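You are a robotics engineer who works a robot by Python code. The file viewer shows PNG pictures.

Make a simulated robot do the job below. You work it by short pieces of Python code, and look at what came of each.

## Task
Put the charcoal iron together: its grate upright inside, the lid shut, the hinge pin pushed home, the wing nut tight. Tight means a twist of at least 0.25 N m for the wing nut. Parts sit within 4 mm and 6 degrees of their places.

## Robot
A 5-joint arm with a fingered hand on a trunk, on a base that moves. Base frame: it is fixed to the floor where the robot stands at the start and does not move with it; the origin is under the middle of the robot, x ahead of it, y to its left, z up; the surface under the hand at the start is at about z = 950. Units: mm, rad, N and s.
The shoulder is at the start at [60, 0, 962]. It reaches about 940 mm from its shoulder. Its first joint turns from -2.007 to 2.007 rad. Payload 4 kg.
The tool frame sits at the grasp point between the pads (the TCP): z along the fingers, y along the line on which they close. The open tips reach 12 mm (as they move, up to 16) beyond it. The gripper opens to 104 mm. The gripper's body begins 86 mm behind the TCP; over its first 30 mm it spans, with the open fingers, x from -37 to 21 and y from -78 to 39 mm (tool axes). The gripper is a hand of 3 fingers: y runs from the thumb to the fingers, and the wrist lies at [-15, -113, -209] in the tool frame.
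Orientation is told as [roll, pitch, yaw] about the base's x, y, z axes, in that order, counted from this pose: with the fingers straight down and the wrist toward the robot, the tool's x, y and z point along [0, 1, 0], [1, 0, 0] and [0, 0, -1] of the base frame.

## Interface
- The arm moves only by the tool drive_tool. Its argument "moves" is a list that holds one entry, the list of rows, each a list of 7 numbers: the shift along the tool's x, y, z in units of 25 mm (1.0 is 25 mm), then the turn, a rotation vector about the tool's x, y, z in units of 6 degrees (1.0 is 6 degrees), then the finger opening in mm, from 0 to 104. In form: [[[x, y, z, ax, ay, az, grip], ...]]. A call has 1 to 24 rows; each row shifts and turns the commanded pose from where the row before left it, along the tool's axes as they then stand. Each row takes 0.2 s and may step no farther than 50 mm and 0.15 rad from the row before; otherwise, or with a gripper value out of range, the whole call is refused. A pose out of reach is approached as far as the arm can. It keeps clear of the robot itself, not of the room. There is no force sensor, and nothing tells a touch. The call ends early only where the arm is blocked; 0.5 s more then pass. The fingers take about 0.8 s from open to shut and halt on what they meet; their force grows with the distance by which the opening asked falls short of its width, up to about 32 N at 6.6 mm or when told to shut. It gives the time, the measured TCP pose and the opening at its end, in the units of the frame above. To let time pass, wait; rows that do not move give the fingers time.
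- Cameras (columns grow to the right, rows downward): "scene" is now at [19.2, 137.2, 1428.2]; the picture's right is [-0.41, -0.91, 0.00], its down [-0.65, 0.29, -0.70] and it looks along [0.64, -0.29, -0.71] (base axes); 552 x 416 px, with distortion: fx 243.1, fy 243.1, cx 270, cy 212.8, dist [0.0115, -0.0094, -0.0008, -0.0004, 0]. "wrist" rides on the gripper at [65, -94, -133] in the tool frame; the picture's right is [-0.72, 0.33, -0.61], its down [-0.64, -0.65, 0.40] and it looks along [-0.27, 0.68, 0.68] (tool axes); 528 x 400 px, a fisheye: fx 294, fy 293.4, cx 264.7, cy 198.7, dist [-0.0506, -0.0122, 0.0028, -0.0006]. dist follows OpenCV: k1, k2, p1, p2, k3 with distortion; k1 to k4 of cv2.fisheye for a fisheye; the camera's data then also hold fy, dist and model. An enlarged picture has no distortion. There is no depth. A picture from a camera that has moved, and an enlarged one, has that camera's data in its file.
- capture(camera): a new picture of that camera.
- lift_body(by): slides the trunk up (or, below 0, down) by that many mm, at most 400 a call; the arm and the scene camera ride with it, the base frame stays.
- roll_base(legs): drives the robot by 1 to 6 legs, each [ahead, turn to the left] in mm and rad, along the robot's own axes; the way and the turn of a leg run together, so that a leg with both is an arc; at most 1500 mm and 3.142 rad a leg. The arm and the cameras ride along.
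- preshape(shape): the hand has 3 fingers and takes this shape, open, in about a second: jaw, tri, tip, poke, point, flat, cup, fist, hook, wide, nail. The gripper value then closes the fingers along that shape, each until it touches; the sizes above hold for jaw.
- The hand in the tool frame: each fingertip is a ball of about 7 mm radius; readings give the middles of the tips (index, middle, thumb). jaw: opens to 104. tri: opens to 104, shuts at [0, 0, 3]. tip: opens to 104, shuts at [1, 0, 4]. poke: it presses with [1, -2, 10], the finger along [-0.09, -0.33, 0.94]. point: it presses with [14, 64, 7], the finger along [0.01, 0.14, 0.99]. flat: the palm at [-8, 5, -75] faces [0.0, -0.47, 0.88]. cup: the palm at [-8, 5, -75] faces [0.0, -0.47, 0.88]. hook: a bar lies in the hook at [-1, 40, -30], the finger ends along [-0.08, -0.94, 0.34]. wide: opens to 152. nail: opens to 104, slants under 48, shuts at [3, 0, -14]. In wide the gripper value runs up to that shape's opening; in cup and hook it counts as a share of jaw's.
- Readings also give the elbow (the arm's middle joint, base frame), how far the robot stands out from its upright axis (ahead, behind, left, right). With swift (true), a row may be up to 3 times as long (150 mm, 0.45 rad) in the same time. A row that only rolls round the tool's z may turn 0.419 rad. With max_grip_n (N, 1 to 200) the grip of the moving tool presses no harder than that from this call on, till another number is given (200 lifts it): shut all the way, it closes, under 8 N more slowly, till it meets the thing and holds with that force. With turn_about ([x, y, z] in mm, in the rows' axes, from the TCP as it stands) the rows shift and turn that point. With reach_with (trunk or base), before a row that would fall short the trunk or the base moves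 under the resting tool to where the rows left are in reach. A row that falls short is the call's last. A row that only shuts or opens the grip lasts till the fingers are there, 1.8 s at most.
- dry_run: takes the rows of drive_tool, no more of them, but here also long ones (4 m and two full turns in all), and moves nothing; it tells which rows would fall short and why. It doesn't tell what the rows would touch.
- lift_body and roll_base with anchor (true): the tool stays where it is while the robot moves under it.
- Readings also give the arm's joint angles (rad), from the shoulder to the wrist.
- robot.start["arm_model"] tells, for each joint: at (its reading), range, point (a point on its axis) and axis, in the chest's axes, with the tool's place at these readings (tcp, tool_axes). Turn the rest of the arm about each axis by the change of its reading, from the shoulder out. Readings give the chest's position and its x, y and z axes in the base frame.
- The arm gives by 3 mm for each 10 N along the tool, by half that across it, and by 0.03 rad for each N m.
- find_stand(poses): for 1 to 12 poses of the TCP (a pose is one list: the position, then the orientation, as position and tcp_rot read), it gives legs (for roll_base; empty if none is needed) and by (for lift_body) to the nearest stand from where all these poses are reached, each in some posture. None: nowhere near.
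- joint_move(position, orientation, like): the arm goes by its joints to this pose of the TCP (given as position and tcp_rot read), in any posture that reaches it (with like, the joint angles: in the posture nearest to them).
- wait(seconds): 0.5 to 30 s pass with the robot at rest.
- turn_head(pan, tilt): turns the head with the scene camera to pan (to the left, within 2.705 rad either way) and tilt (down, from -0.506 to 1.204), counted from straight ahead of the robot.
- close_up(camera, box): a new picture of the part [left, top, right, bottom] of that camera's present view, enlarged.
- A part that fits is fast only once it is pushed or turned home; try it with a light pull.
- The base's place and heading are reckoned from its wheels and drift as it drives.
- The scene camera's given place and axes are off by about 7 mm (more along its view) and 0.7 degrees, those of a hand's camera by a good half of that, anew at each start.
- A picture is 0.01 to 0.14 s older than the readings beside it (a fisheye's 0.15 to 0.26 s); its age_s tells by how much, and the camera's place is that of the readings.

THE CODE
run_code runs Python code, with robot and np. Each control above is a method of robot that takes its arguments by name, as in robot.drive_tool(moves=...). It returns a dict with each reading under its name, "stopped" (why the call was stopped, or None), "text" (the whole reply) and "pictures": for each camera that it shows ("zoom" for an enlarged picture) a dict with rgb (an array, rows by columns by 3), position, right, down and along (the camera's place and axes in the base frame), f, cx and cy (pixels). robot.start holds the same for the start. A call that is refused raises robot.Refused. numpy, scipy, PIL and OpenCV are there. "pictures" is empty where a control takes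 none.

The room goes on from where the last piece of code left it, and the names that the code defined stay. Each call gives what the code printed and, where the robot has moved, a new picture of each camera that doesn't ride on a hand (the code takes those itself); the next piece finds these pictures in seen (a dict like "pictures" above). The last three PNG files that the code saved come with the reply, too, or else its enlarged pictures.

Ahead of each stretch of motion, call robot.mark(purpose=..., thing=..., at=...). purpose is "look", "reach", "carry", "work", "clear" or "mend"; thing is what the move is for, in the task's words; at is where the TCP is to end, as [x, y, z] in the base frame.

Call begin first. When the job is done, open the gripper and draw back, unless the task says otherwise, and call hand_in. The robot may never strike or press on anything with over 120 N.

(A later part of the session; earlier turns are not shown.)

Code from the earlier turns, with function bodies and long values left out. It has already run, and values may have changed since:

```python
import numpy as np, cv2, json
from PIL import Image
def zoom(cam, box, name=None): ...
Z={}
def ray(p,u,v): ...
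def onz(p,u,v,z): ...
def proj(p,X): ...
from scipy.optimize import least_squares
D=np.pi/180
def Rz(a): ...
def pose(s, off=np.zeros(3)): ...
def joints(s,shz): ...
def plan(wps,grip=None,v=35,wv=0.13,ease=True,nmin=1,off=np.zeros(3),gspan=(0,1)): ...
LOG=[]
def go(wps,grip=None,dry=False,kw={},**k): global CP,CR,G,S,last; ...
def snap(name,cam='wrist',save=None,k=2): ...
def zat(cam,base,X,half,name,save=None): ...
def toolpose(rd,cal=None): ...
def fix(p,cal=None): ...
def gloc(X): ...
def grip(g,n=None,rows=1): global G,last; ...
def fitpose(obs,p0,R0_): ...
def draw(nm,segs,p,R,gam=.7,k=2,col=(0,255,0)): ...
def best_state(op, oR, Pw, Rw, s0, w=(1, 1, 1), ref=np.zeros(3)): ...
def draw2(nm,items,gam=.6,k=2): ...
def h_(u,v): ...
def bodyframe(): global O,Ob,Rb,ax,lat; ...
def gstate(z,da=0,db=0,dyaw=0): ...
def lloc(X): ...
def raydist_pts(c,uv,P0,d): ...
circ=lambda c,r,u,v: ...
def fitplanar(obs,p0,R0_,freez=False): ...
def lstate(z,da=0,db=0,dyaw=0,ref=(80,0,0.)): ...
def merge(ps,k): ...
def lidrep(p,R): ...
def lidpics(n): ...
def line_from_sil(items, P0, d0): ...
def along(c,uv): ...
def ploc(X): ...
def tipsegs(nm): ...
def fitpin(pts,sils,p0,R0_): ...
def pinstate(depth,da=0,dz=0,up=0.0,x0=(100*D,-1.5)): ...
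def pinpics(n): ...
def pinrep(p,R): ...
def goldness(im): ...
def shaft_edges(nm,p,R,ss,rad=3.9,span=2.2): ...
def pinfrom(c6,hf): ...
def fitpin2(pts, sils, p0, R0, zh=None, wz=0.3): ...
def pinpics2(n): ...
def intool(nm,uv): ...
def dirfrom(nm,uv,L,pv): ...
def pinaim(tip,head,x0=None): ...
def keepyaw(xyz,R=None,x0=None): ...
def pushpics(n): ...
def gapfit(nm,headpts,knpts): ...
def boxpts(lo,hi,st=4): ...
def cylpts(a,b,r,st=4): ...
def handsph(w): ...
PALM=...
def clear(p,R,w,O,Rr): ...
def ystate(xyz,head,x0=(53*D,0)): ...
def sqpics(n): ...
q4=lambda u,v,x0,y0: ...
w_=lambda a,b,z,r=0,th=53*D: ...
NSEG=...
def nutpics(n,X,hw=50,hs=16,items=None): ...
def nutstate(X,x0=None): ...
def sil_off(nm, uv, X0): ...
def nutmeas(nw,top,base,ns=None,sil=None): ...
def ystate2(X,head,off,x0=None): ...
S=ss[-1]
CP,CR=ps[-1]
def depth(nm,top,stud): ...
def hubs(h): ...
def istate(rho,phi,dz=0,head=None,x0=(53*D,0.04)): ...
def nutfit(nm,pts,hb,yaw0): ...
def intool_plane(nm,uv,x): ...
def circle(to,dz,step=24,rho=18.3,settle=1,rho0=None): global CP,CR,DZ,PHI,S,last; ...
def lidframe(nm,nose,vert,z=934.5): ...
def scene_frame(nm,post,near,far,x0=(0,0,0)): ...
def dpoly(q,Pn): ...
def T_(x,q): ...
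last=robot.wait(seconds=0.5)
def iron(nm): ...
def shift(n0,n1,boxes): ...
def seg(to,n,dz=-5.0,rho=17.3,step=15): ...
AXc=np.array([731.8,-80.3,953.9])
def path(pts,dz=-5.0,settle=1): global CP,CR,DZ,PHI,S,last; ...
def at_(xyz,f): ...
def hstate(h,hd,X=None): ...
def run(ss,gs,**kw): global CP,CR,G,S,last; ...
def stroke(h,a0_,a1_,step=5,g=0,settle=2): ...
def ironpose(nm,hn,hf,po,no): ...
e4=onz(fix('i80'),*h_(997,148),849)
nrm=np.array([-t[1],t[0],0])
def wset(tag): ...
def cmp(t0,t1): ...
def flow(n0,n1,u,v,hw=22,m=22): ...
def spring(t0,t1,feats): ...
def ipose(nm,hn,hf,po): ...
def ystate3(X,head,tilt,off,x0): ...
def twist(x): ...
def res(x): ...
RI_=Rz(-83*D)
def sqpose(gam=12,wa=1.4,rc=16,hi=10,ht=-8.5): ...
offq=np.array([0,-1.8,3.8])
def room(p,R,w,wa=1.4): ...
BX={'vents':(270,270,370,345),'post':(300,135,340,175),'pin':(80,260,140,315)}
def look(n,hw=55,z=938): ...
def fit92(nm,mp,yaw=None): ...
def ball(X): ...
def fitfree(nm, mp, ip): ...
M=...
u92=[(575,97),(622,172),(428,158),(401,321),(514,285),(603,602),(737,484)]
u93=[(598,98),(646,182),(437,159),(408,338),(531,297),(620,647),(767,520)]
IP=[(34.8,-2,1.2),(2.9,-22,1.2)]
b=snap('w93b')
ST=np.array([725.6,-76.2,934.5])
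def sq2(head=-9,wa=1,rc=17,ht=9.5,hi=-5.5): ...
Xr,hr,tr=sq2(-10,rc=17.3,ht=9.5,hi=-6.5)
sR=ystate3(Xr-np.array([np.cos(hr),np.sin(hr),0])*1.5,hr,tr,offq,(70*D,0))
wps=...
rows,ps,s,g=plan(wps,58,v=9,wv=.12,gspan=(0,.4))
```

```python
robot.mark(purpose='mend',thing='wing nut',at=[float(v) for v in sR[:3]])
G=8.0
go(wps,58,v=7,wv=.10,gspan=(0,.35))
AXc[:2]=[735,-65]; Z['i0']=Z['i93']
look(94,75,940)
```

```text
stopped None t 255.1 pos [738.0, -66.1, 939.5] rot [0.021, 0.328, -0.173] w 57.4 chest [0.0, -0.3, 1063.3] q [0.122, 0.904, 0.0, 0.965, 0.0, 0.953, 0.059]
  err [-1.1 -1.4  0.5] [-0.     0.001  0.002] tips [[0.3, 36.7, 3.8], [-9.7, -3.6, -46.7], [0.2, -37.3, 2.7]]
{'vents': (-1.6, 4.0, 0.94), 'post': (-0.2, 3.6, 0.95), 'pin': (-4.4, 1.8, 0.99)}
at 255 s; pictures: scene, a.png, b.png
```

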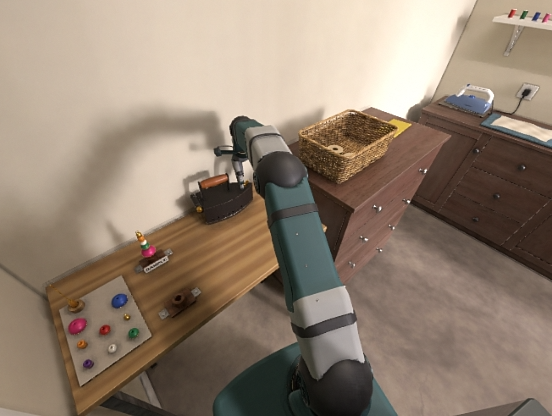

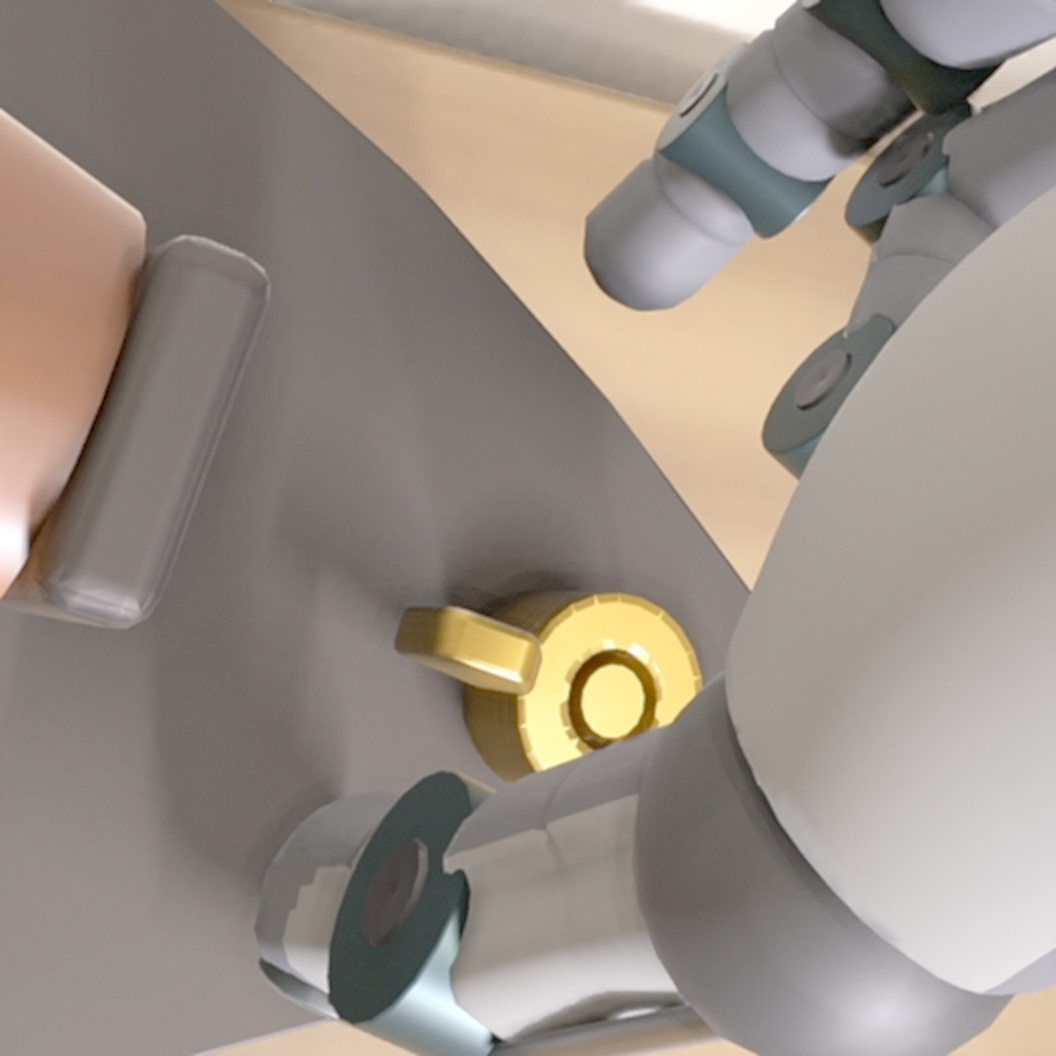

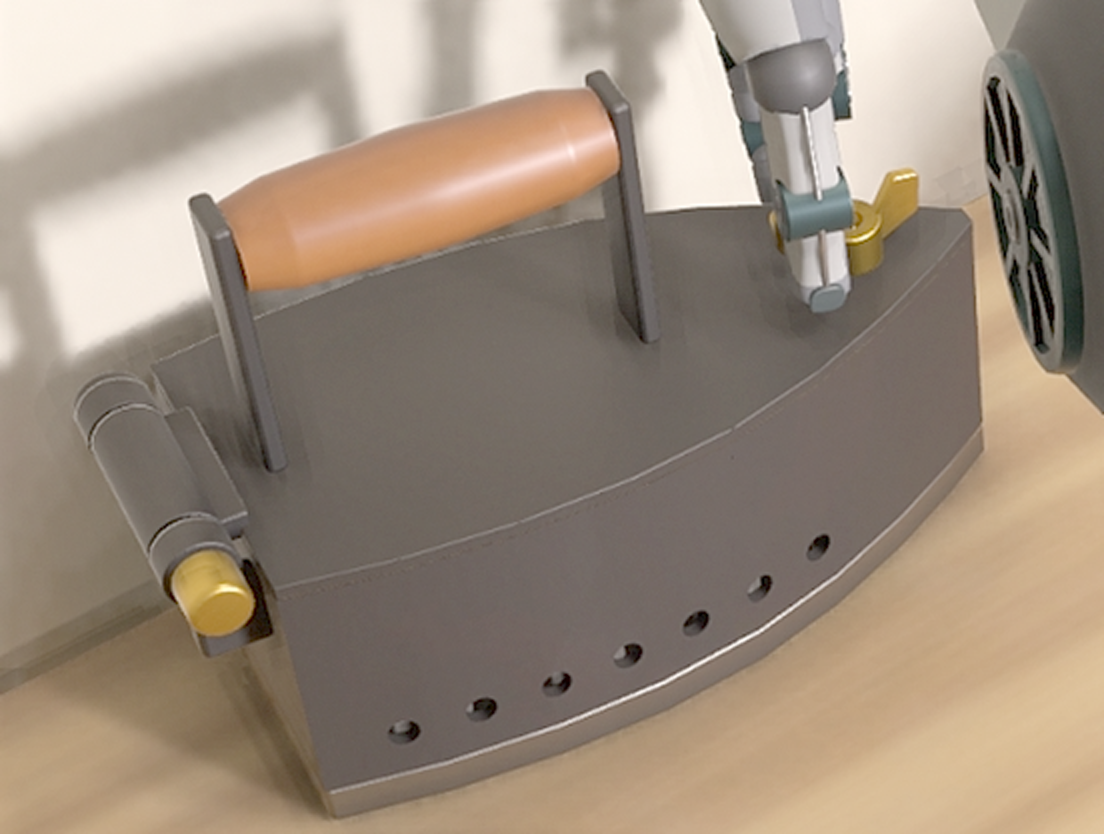

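```python
ipose('i94',(277,587),(151,366),(651,342))
P94=[((0,0,12.4),(612,698)),((-13.3,0,22.6),(532,664)),((-20,0,22),(447,632)),((-19.9,0,10.3),(400,630))]
pn,Rn=nutfit('w94m',P94,-.6,-84*D); print(pn,np.degrees(np.arctan2(Rn[1,0],Rn[0,0])))
c=fix('w94m'); RI_=Rz(-84.3*D); st=np.r_[pn[:2],934.5]
ep=np.array([onz(c,*h_(*u),934.5) for u in [(218,0),(415,183),(600,390),(748,588)]]); print(((ep-st)@RI_).round(1))
pt,Rt=toolpose(last)
for nm,t in (('index now',[0,35,3.8]),('thumb now',[0,-39,3]),('index',[0,23,3.9]),('thumb',[0,-29,3.2])): print(nm,((pt+Rt@t-st)@RI_).round(1))
Image.fromarray(draw2('w94m',[(NSEG,pn,Rn,(0,255,0)),tipsegs('w94m')],gam=.5)).save('a.png')
sc=robot.capture(camera='scene')['pictures']['scene']; zat('scene',sc,st+[0,0,10],12,'s94'); Image.fromarray(draw2('s94',[],gam=.5)).save('b.png')
```

```text
i94 heel [703.   98.5] post [708. -16.] head -87.5 far corner to edge 5.9
res mm [ 0.   0.1 -0.2 -0.3  0.4  0.3 -0.2 -0.1] x [-9.282  0.595  0.008  0.   ]
[722.718 -76.205 933.9  ] -83.51520352393969
[[-51.3  46.7   0. ]
 [-28.2  38.6   0. ]
 [ -4.   27.4   0. ]
 [ 17.3  15.    0. ]]
index now [-0.  47.  -9.9]
thumb now [-18.8 -20.3  14.7]
index [-3.1 36.  -6.1]
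thumb [-16.3 -11.2  11.3]
at 255 s; pictures: a.png, b.png
```

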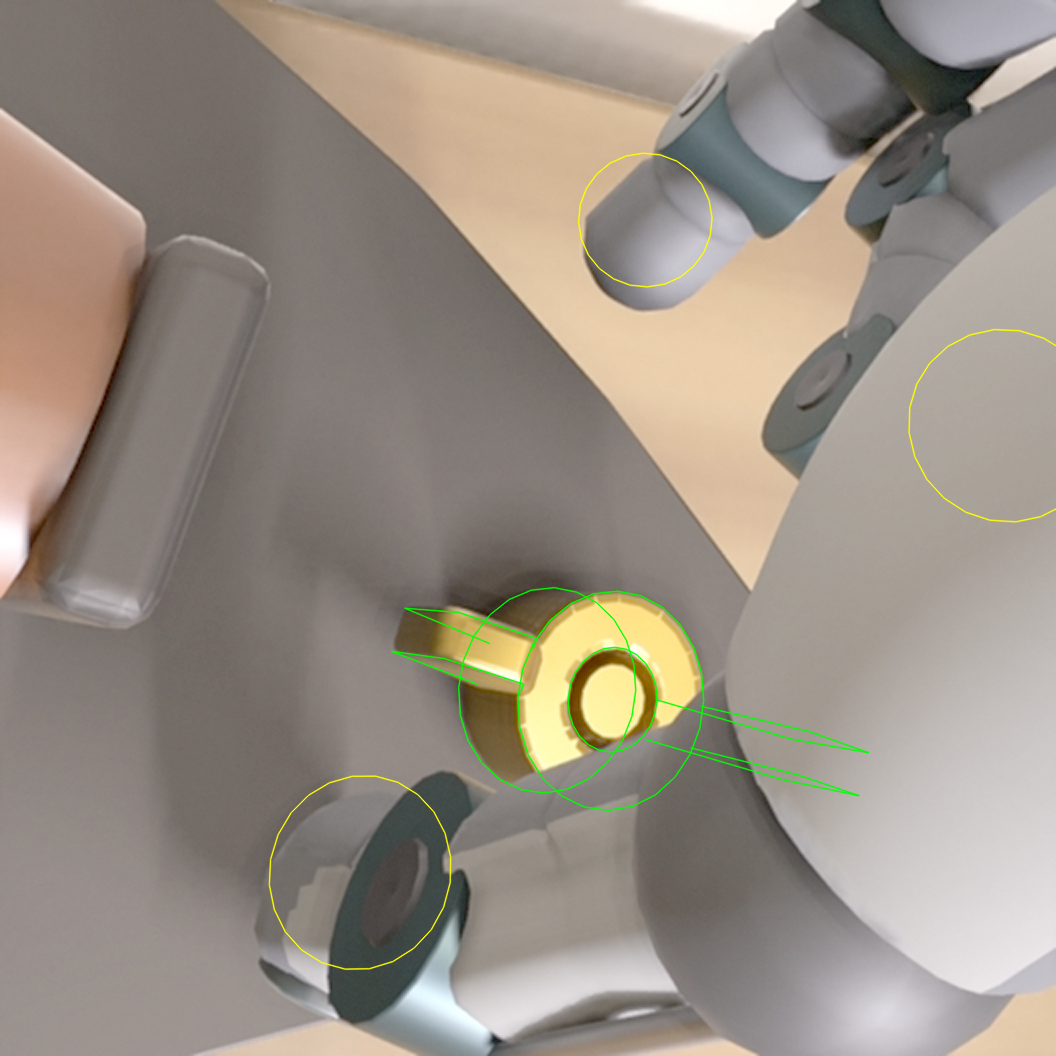

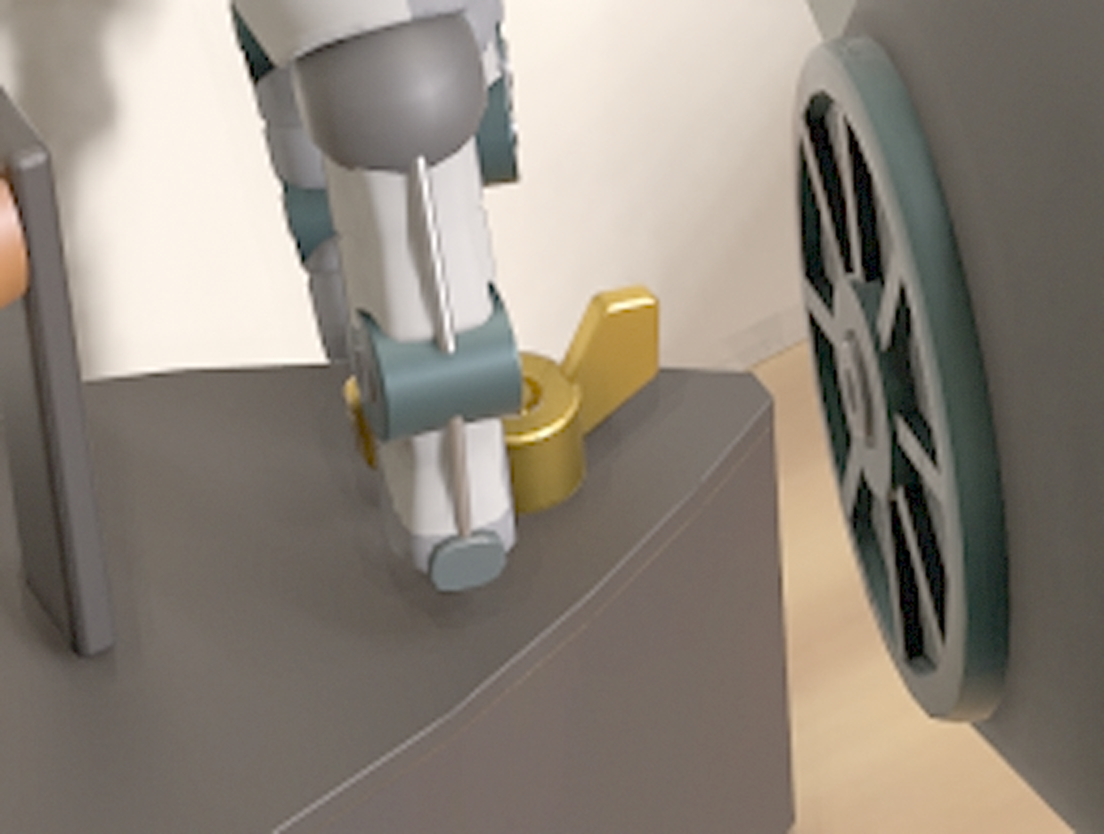

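```python
ST=st.copy()
s3=S.copy(); s3[:3]+=RI_@[-0.7,-1.2,-0.8]
robot.mark(purpose='work',thing='wing nut',at=[float(v) for v in s3[:3]])
run([s3,s3,s3],[50,44,0],max_grip_n=25)
Z['i0']=Z['i94']; look(95,75,940)
```

```text
stopped None t 261.0 pos [738.2, -64.6, 939.2] rot [0.021, 0.318, -0.173] w 27.8 chest [-0.1, -0.4, 1063.3] q [0.122, 0.894, 0.0, 0.986, 0.0, 0.934, 0.061]
  err [ 0.4 -0.5  1. ] [-0.002 -0.009  0.001] tips [[3.2, 18.6, 2.4], [-8.1, -2.7, -58.5], [1.7, -22.6, 2.9]]
{'vents': (-4.6, 2.0, 0.98), 'post': (-5.0, 1.8, 0.98), 'pin': (-3.6, 3.4, 1.0)}
at 263 s; pictures: scene, a.png, b.png
```

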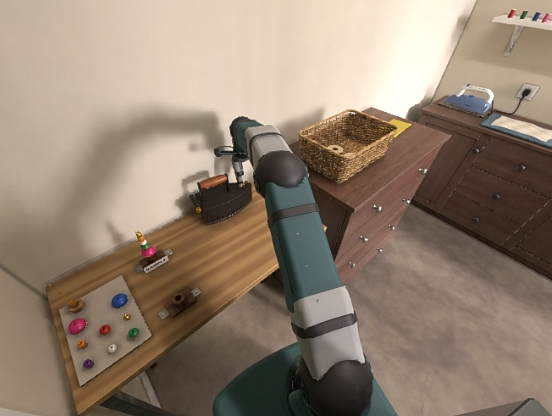

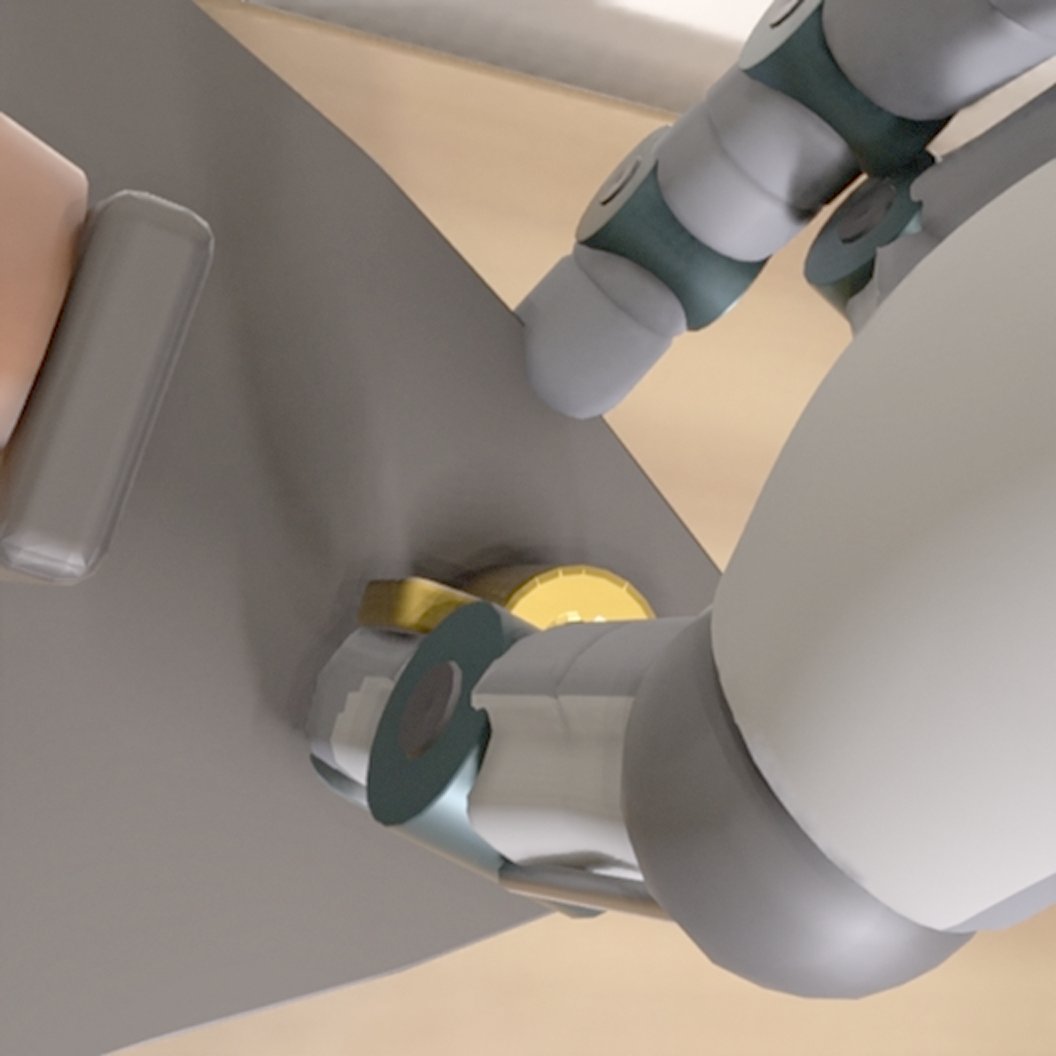

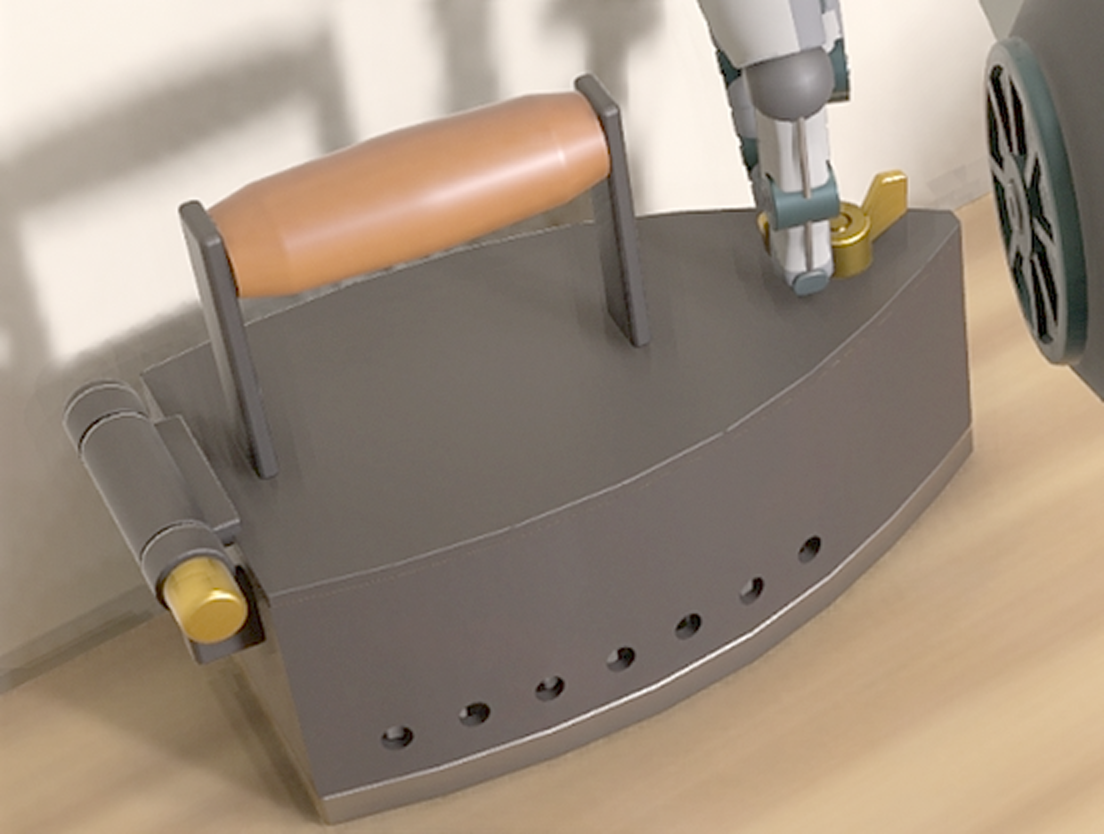

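```python
sc=robot.capture(camera='scene')['pictures']['scene']; zat('scene',sc,ST+[0,0,10],12,'s95'); Image.fromarray(draw2('s95',[],gam=.5)).save('b.png')
b=snap('w95b'); zat('wrist',b,np.r_[AXc[:2],940],75,'w95k'); Image.fromarray(draw2('w95k',[tipsegs('w95k')],gam=.5)).save('a.png')
ipose('i95',(271,594),(142,373),(641,346)); iron('i95b'); print(shift('i95','i95b',BX))
print(last['text'])
```

```text
i95 heel [701.3 100.7] post [707.6 -13.3] head -86.83 far corner to edge 6.8
{'vents': (-0.4, -0.6, 0.98), 'post': (-1.8, -0.2, 0.99), 'pin': (0.6, 1.6, 1.0)}
time: 261.0
position: [738.2, -64.6, 939.2]
tcp_rot: [0.021, 0.318, -0.173]
width: 27.8
shape: tip
fingertips: [[3.2, 18.6, 2.4], [-8.1, -2.7, -58.5], [1.7, -22.6, 2.9]]
joint angles: [0.122, 0.894, 0.0, 0.986, 0.0, 0.934, 0.061]
elbow: [342.9, -36.4, 1250.1]
joints allow a turn about the tool's z of: [0.0, 0.0]
trunk travel left (down, up): [-575.0, 415.0]
robot x, y, heading: [0.3, -0.6, -0.003]
stands out: [804.0, 286.0, 326.0, 326.0]
chest position: [-0.1, -0.4, 1063.3]
chest axes: [[1.0, 0.0, 0.0], [0.0, 1.0, 0.0], [0.0, 0.0, 1.0]]
head pan, tilt: [-0.424, 0.791]
at 268 s; pictures: b.png, a.png
```

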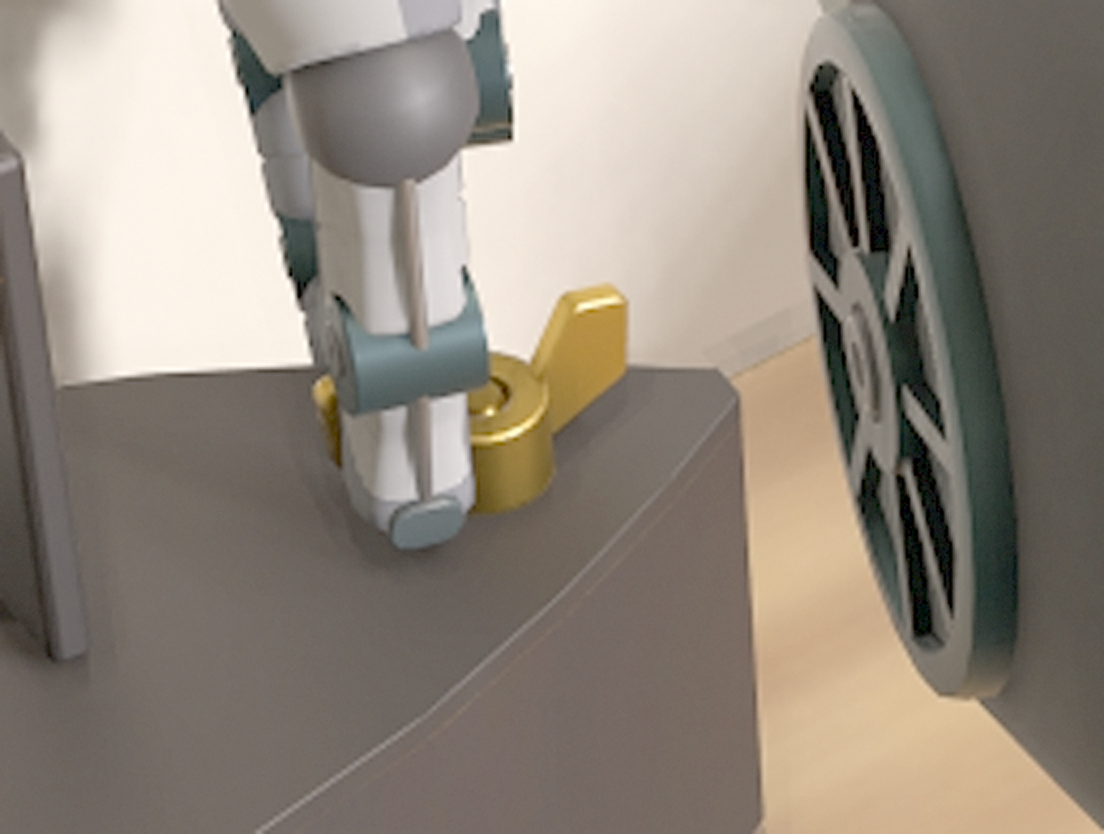

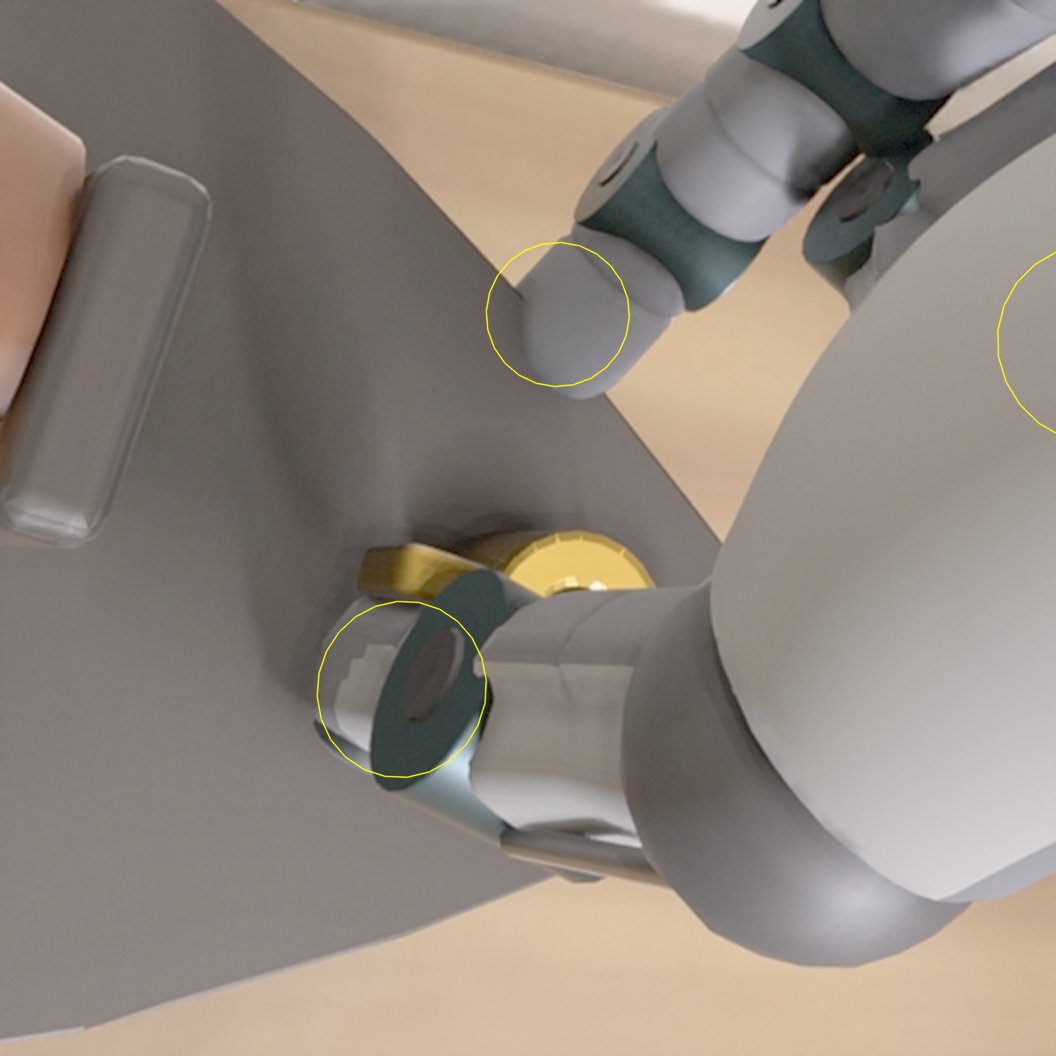

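```python
robot.mark(purpose='work',thing='wing nut',at=[float(v) for v in CP])
grip(0,n=200,rows=1)
sc=robot.capture(camera='scene')['pictures']['scene']; zat('scene',sc,ST+[0,0,10],12,'s96'); Image.fromarray(draw2('s96',[],gam=.5)).save('c.png')
Z['i0']=Z['i95b']; look(96,75,940)
```

```text
stopped None t 269.2 pos [737.1, -65.4, 940.4] rot [0.021, 0.312, -0.169] w 24.1 chest [-0.3, -0.3, 1063.3] q [0.12, 0.888, 0.0, 0.998, 0.0, 0.92, 0.061]
  err [-0.7 -1.3  2.2] [-0.003 -0.015  0.005] tips [[0.0, 17.2, 2.5], [-8.1, -2.7, -58.5], [1.0, -20.2, 1.6]]
{'vents': (1.6, -0.8, 0.99), 'post': (0.8, -1.0, 0.99), 'pin': (2.4, 0.2, 1.0)}
at 273 s; pictures: scene, c.png, a.png, b.png
```

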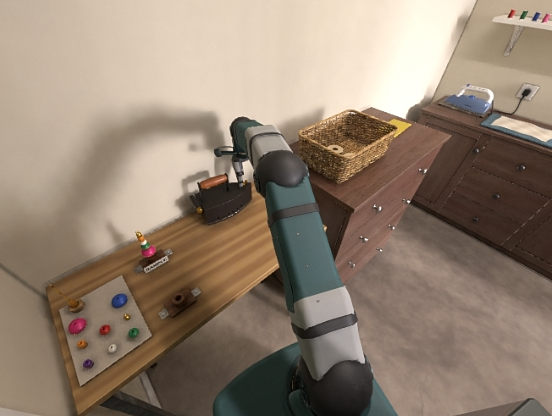

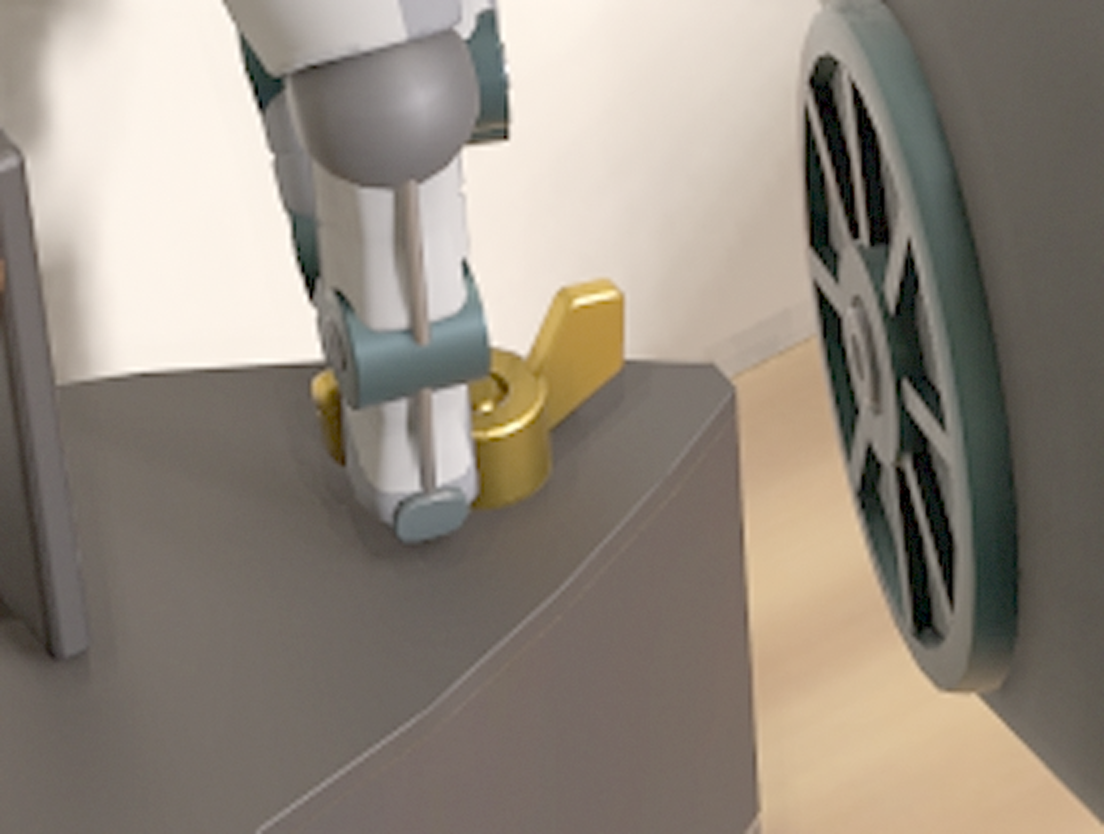

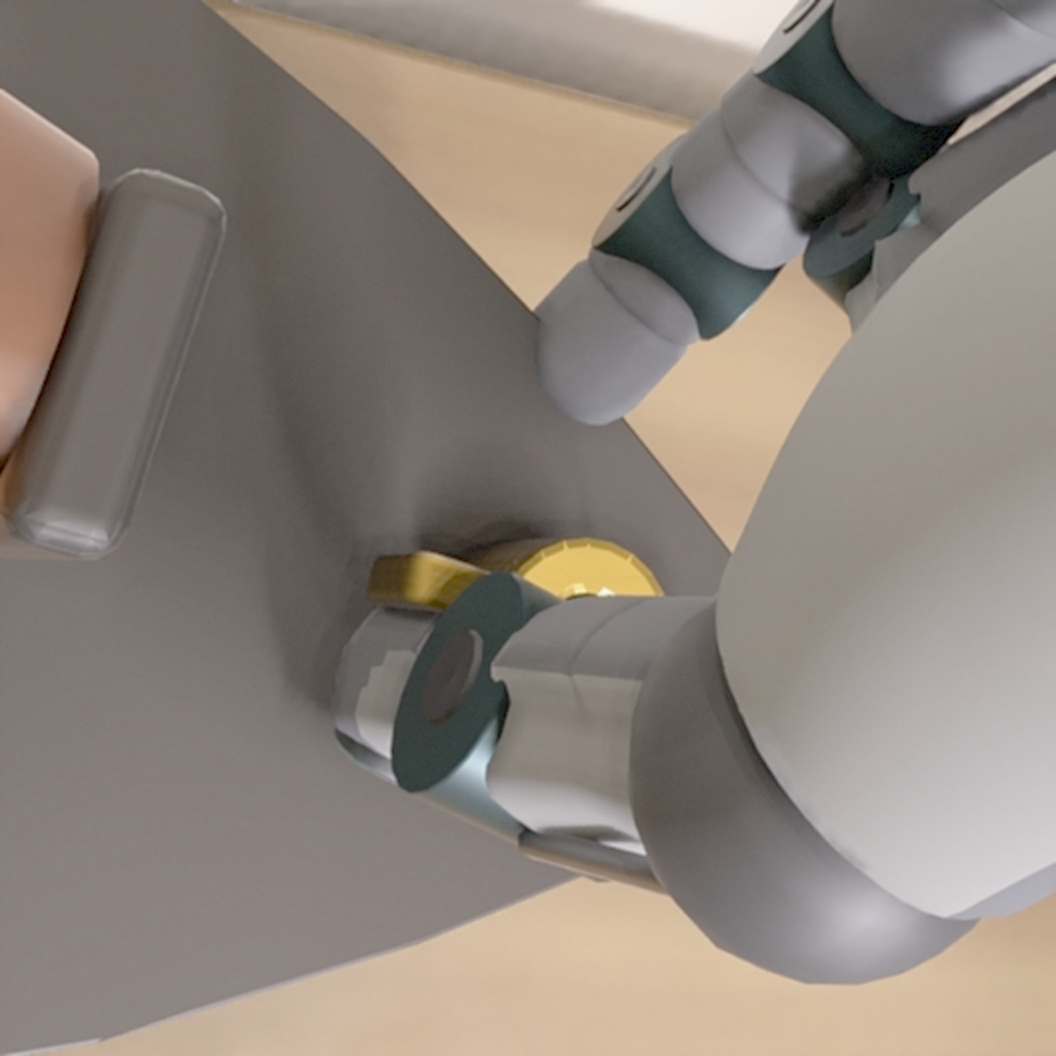

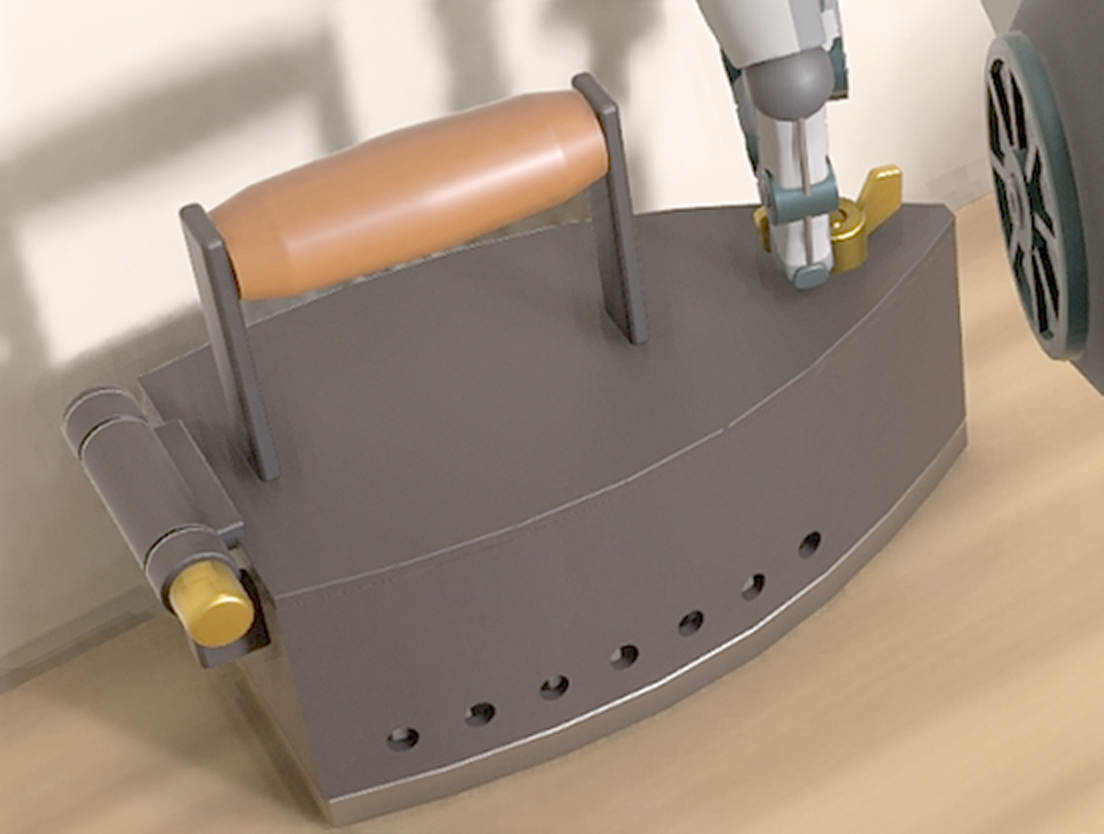

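```python
for r in LOG:
    if 88<r['time']<142: print(r['time'],r['position'],r['tcp_rot'],r['width'],r['shape'],r['fingertips'][0],r['fingertips'][2])
ims=[cv2.resize(draw2(k,[],gam=.6),(528,528)) for k in ('w54k','w55k','w56k','w57k','w56h','w58k')]
Image.fromarray(np.vstack([np.hstack(ims[:3]),np.hstack(ims[3:])])).save('a.png')
ims=[cv2.resize(draw2(k,[],gam=.6),(552,417)) for k in ('s54','s55','s56','s57','s58')]; ims.append(ims[-1]*0)
Image.fromarray(np.vstack([np.hstack(ims[:3]),np.hstack(ims[3:])])).save('b.png')
```

```text
88.2 [622.3, 88.0, 935.2] [-0.025, 0.648, 1.836] 7.9 tip [0.3, 9.9, 3.9] [1.3, -12.4, 2.9]
89.5 [622.1, 88.0, 935.5] [-0.025, 0.647, 1.836] 25.1 tip [-0.4, 19.9, 4.2] [0.0, -21.0, 2.9]
90.9 [603.0, 66.5, 946.9] [-0.025, 0.647, 1.836] 24.8 tip [0.3, 21.0, 4.1] [0.0, -21.0, 2.9]
92.4 [628.3, 74.5, 950.9] [-0.023, 0.649, 1.837] 24.8 tip [0.3, 21.0, 4.1] [0.0, -21.0, 2.9]
93.5 [635.5, 75.8, 951.7] [-0.018, 0.646, 1.842] 25.1 tip [1.0, 19.6, 3.9] [0.0, -21.0, 2.9]
95.2 [640.7, 98.2, 939.8] [-0.019, 0.646, 1.84] 22.4 tip [-0.2, 19.7, 4.7] [0.0, -21.0, 2.9]
96.5 [640.7, 98.2, 939.8] [-0.022, 0.648, 1.839] 8.8 tip [0.9, 10.1, 4.5] [0.6, -14.3, 2.9]
97.1 [636.8, 96.7, 938.5] [-0.024, 0.648, 1.839] 8.3 tip [0.9, 10.1, 4.5] [0.6, -14.3, 2.9]
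97.8 [642.6, 97.2, 939.3] [-0.019, 0.649, 1.838] 8.3 tip [0.9, 10.1, 4.5] [0.6, -14.3, 2.9]
99.3 [641.7, 96.5, 939.4] [-0.022, 0.648, 1.838] 27.2 tip [-0.8, 20.0, 3.7] [-0.3, -21.0, 2.4]
102.4 [674.1, 103.3, 967.9] [-0.104, 0.001, 0.288] 97.3 tip [-0.8, 58.4, 1.7] [0.2, -60.4, 0.8]
109.6 [673.7, 103.1, 968.1] [-0.106, 0.001, 0.29] 97.3 tip [-0.8, 58.4, 1.7] [0.2, -60.4, 0.8]
114.2 [680.9, 102.8, 939.0] [-0.103, 0.001, 0.287] 92.1 tip [0.1, 57.7, 3.3] [-0.4, -58.0, 2.3]
127.7 [680.6, 104.8, 938.0] [-0.102, 0.0, 0.288] 82.7 tip [-0.9, 47.2, 4.0] [-0.6, -48.1, 3.2]
137.3 [680.1, 103.9, 938.2] [-0.104, 0.001, 0.287] 93.3 tip [-0.5, 57.2, 3.4] [-1.7, -58.1, 2.1]
140.3 [719.4, -188.8, 897.4] [0.017, 0.004, -0.324] 51.8 tip [-0.3, 33.7, 3.9] [-0.5, -35.1, 2.2]
141.5 [723.2, -182.6, 869.1] [0.024, 0.002, -0.327] 49.2 tip [0.6, 32.0, 4.0] [-0.1, -31.6, 2.9]
at 273 s; pictures: a.png, b.png
```

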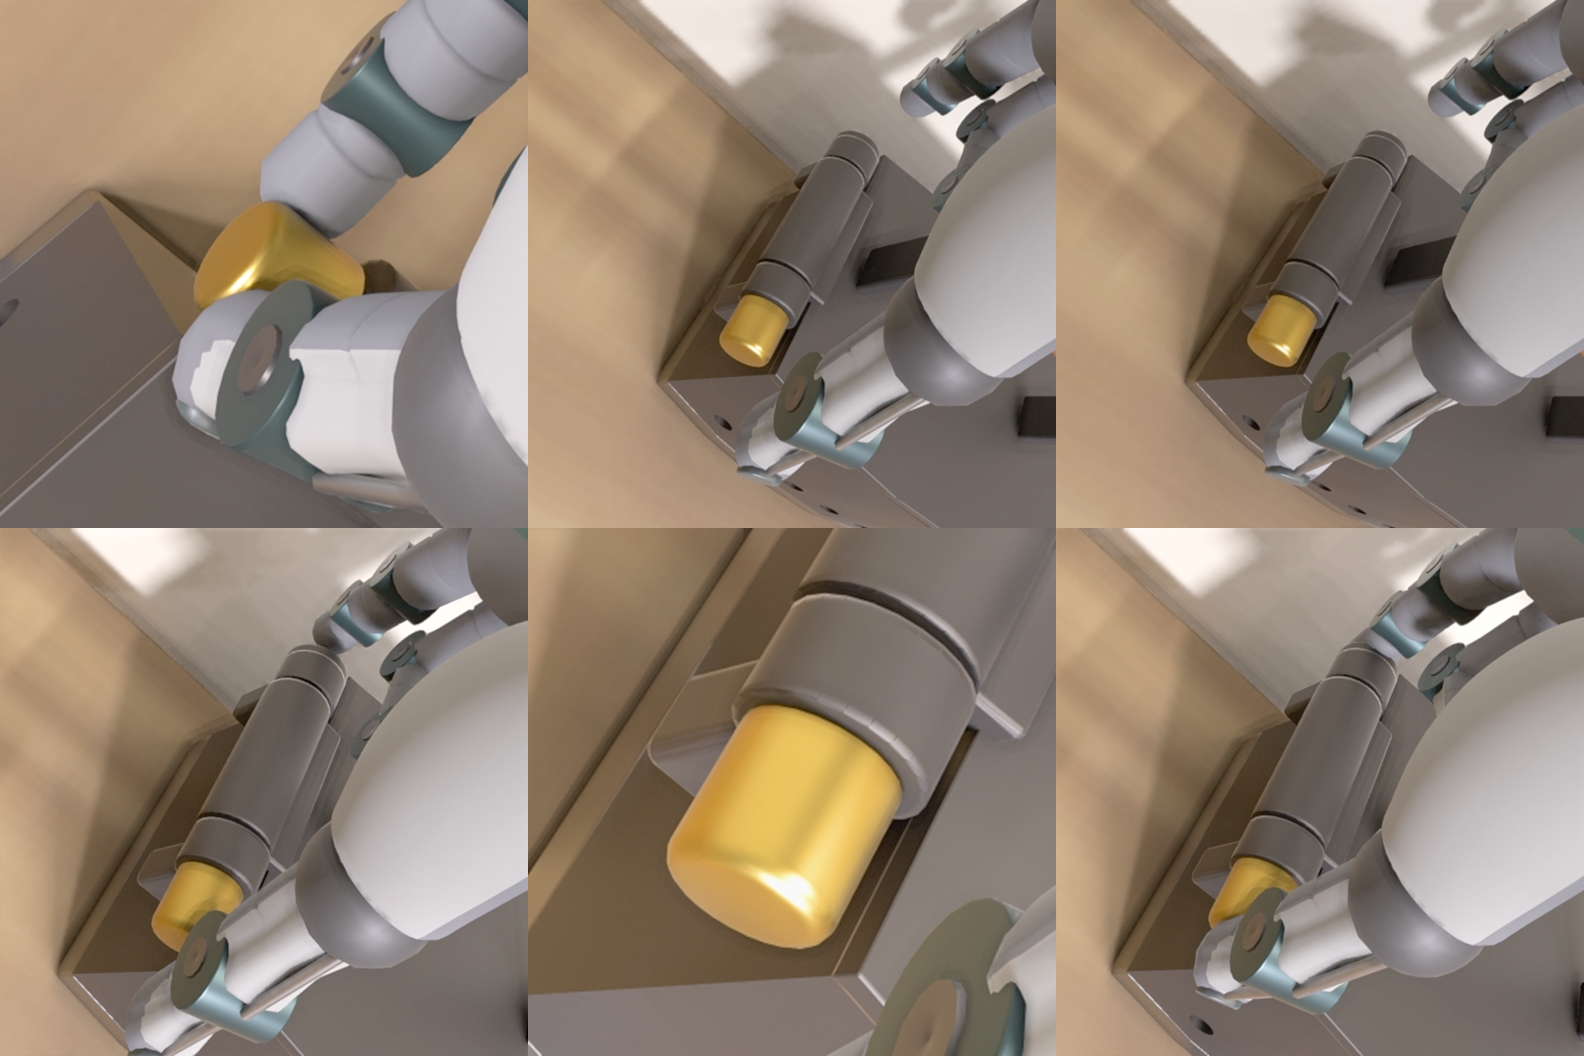

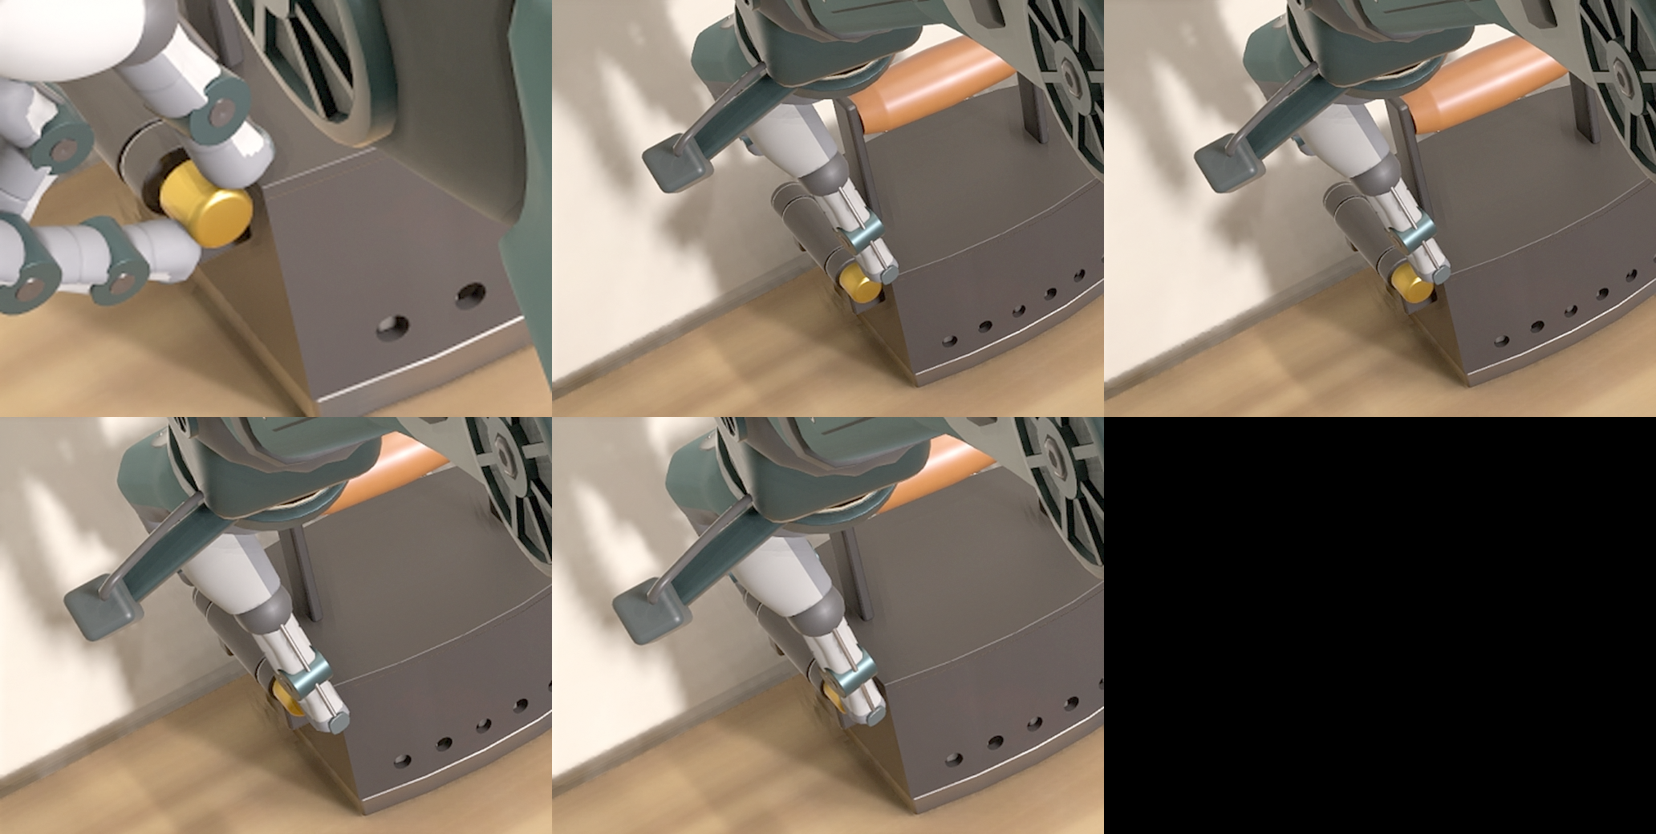

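```python
sE=np.r_[610,-110,1040,0.85,0.06]
wps=[np.r_[S[:3]+[-1,-.5,14],S[3]-.03,S[4]],np.r_[728,-70,985,1.1,0.06],np.r_[690,-86,1020,0.97,0.06],sE]
O5=np.array([700.5,101,934.5]); ST=np.array([723.5,-73.5,934.5])
G0=G; G=58.0; rows,ps,s,g=plan(wps,80,v=28,gspan=(.3,1)); G=G0
for (p,R),r in zip(ps,rows): print(p.round(),round(r[6]),room(p,R,r[6]))
robot.mark(purpose='clear',thing='wing nut',at=[float(v) for v in sE[:3]])
grip(58,rows=1)
go(wps,80,v=28,gspan=(.3,1))
z=zoom('scene',[186,164,262,226],None); z['rd']=last; Z['fin']=z; Image.fromarray(draw2('fin',[],gam=.5)).save('a.png')
b=snap('wfin'); Image.fromarray(draw2('wfin',[],gam=.6)).save('b.png')
```

```text
[737. -65. 952.] 58 {'body': [17.4, 11.3, 34.7], 'nut': [10.2, 30.6, 27.9], 'post': 26.7, 'handle': 28.8, 'wall': -6}
[731. -68. 978.] 58 {'body': [40.5, 28.7, 59.8], 'nut': [27.4, 31.9, 45.4], 'post': 36.1, 'handle': 40.6, 'wall': 10}
[ 718.  -75. 1000.] 60 {'body': [60.0, 50.0, 81.6], 'nut': [51.1, 36.0, 60.8], 'post': 48.3, 'handle': 50.6, 'wall': 27}
[ 697.  -83. 1017.] 64 {'body': [81.0, 68.6, 100.3], 'nut': [78.8, 45.2, 76.4], 'post': 67.8, 'handle': 68.6, 'wall': 51}
[ 675.  -91. 1026.] 69 {'body': [99.6, 80.5, 113.0], 'nut': [103.2, 57.5, 91.6], 'post': 77.5, 'handle': 82.5, 'wall': 75}
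[ 651.  -99. 1034.] 73 {'body': [120.5, 93.3, 127.8], 'nut': [128.7, 74.4, 109.9], 'post': 88.3, 'handle': 92.9, 'wall': 100}
[ 624. -106. 1039.] 78 {'body': [143.0, 107.9, 143.7], 'nut': [154.5, 93.6, 129.9], 'post': 104.0, 'handle': 107.6, 'wall': 128}
[ 610. -110. 1040.] 80 {'body': [154.7, 115.4, 151.6], 'nut': [167.5, 103.5, 140.1], 'post': 113.3, 'handle': 116.3, 'wall': 143}
stopped None t 274.5 pos [736.8, -65.1, 939.8] rot [0.021, 0.325, -0.175] w 56.6 chest [0.0, -0.3, 1063.3] q [0.122, 0.899, 0.0, 0.977, 0.0, 0.946, 0.061]
  err [-1.  -1.   1.6] [-0.001 -0.002 -0.001] tips [[0.7, 35.7, 2.8], [-8.8, -3.1, -47.9], [0.2, -37.1, 4.0]]
stopped None t 276.6 pos [611.4, -113.2, 1039.3] rot [0.037, -0.074, -0.276] w 80.5 chest [0.0, -0.3, 1063.2] q [0.232, 0.211, 0.0, 1.892, 0.0, 0.318, 0.054]
  err [ 1.4 -3.2 -0.7] [-0.003  0.001 -0.   ] tips [[-0.3, 47.0, 3.3], [-8.8, -3.1, -47.9], [0.7, -47.5, 3.0]]
at 277 s; pictures: scene, a.png, b.png
```

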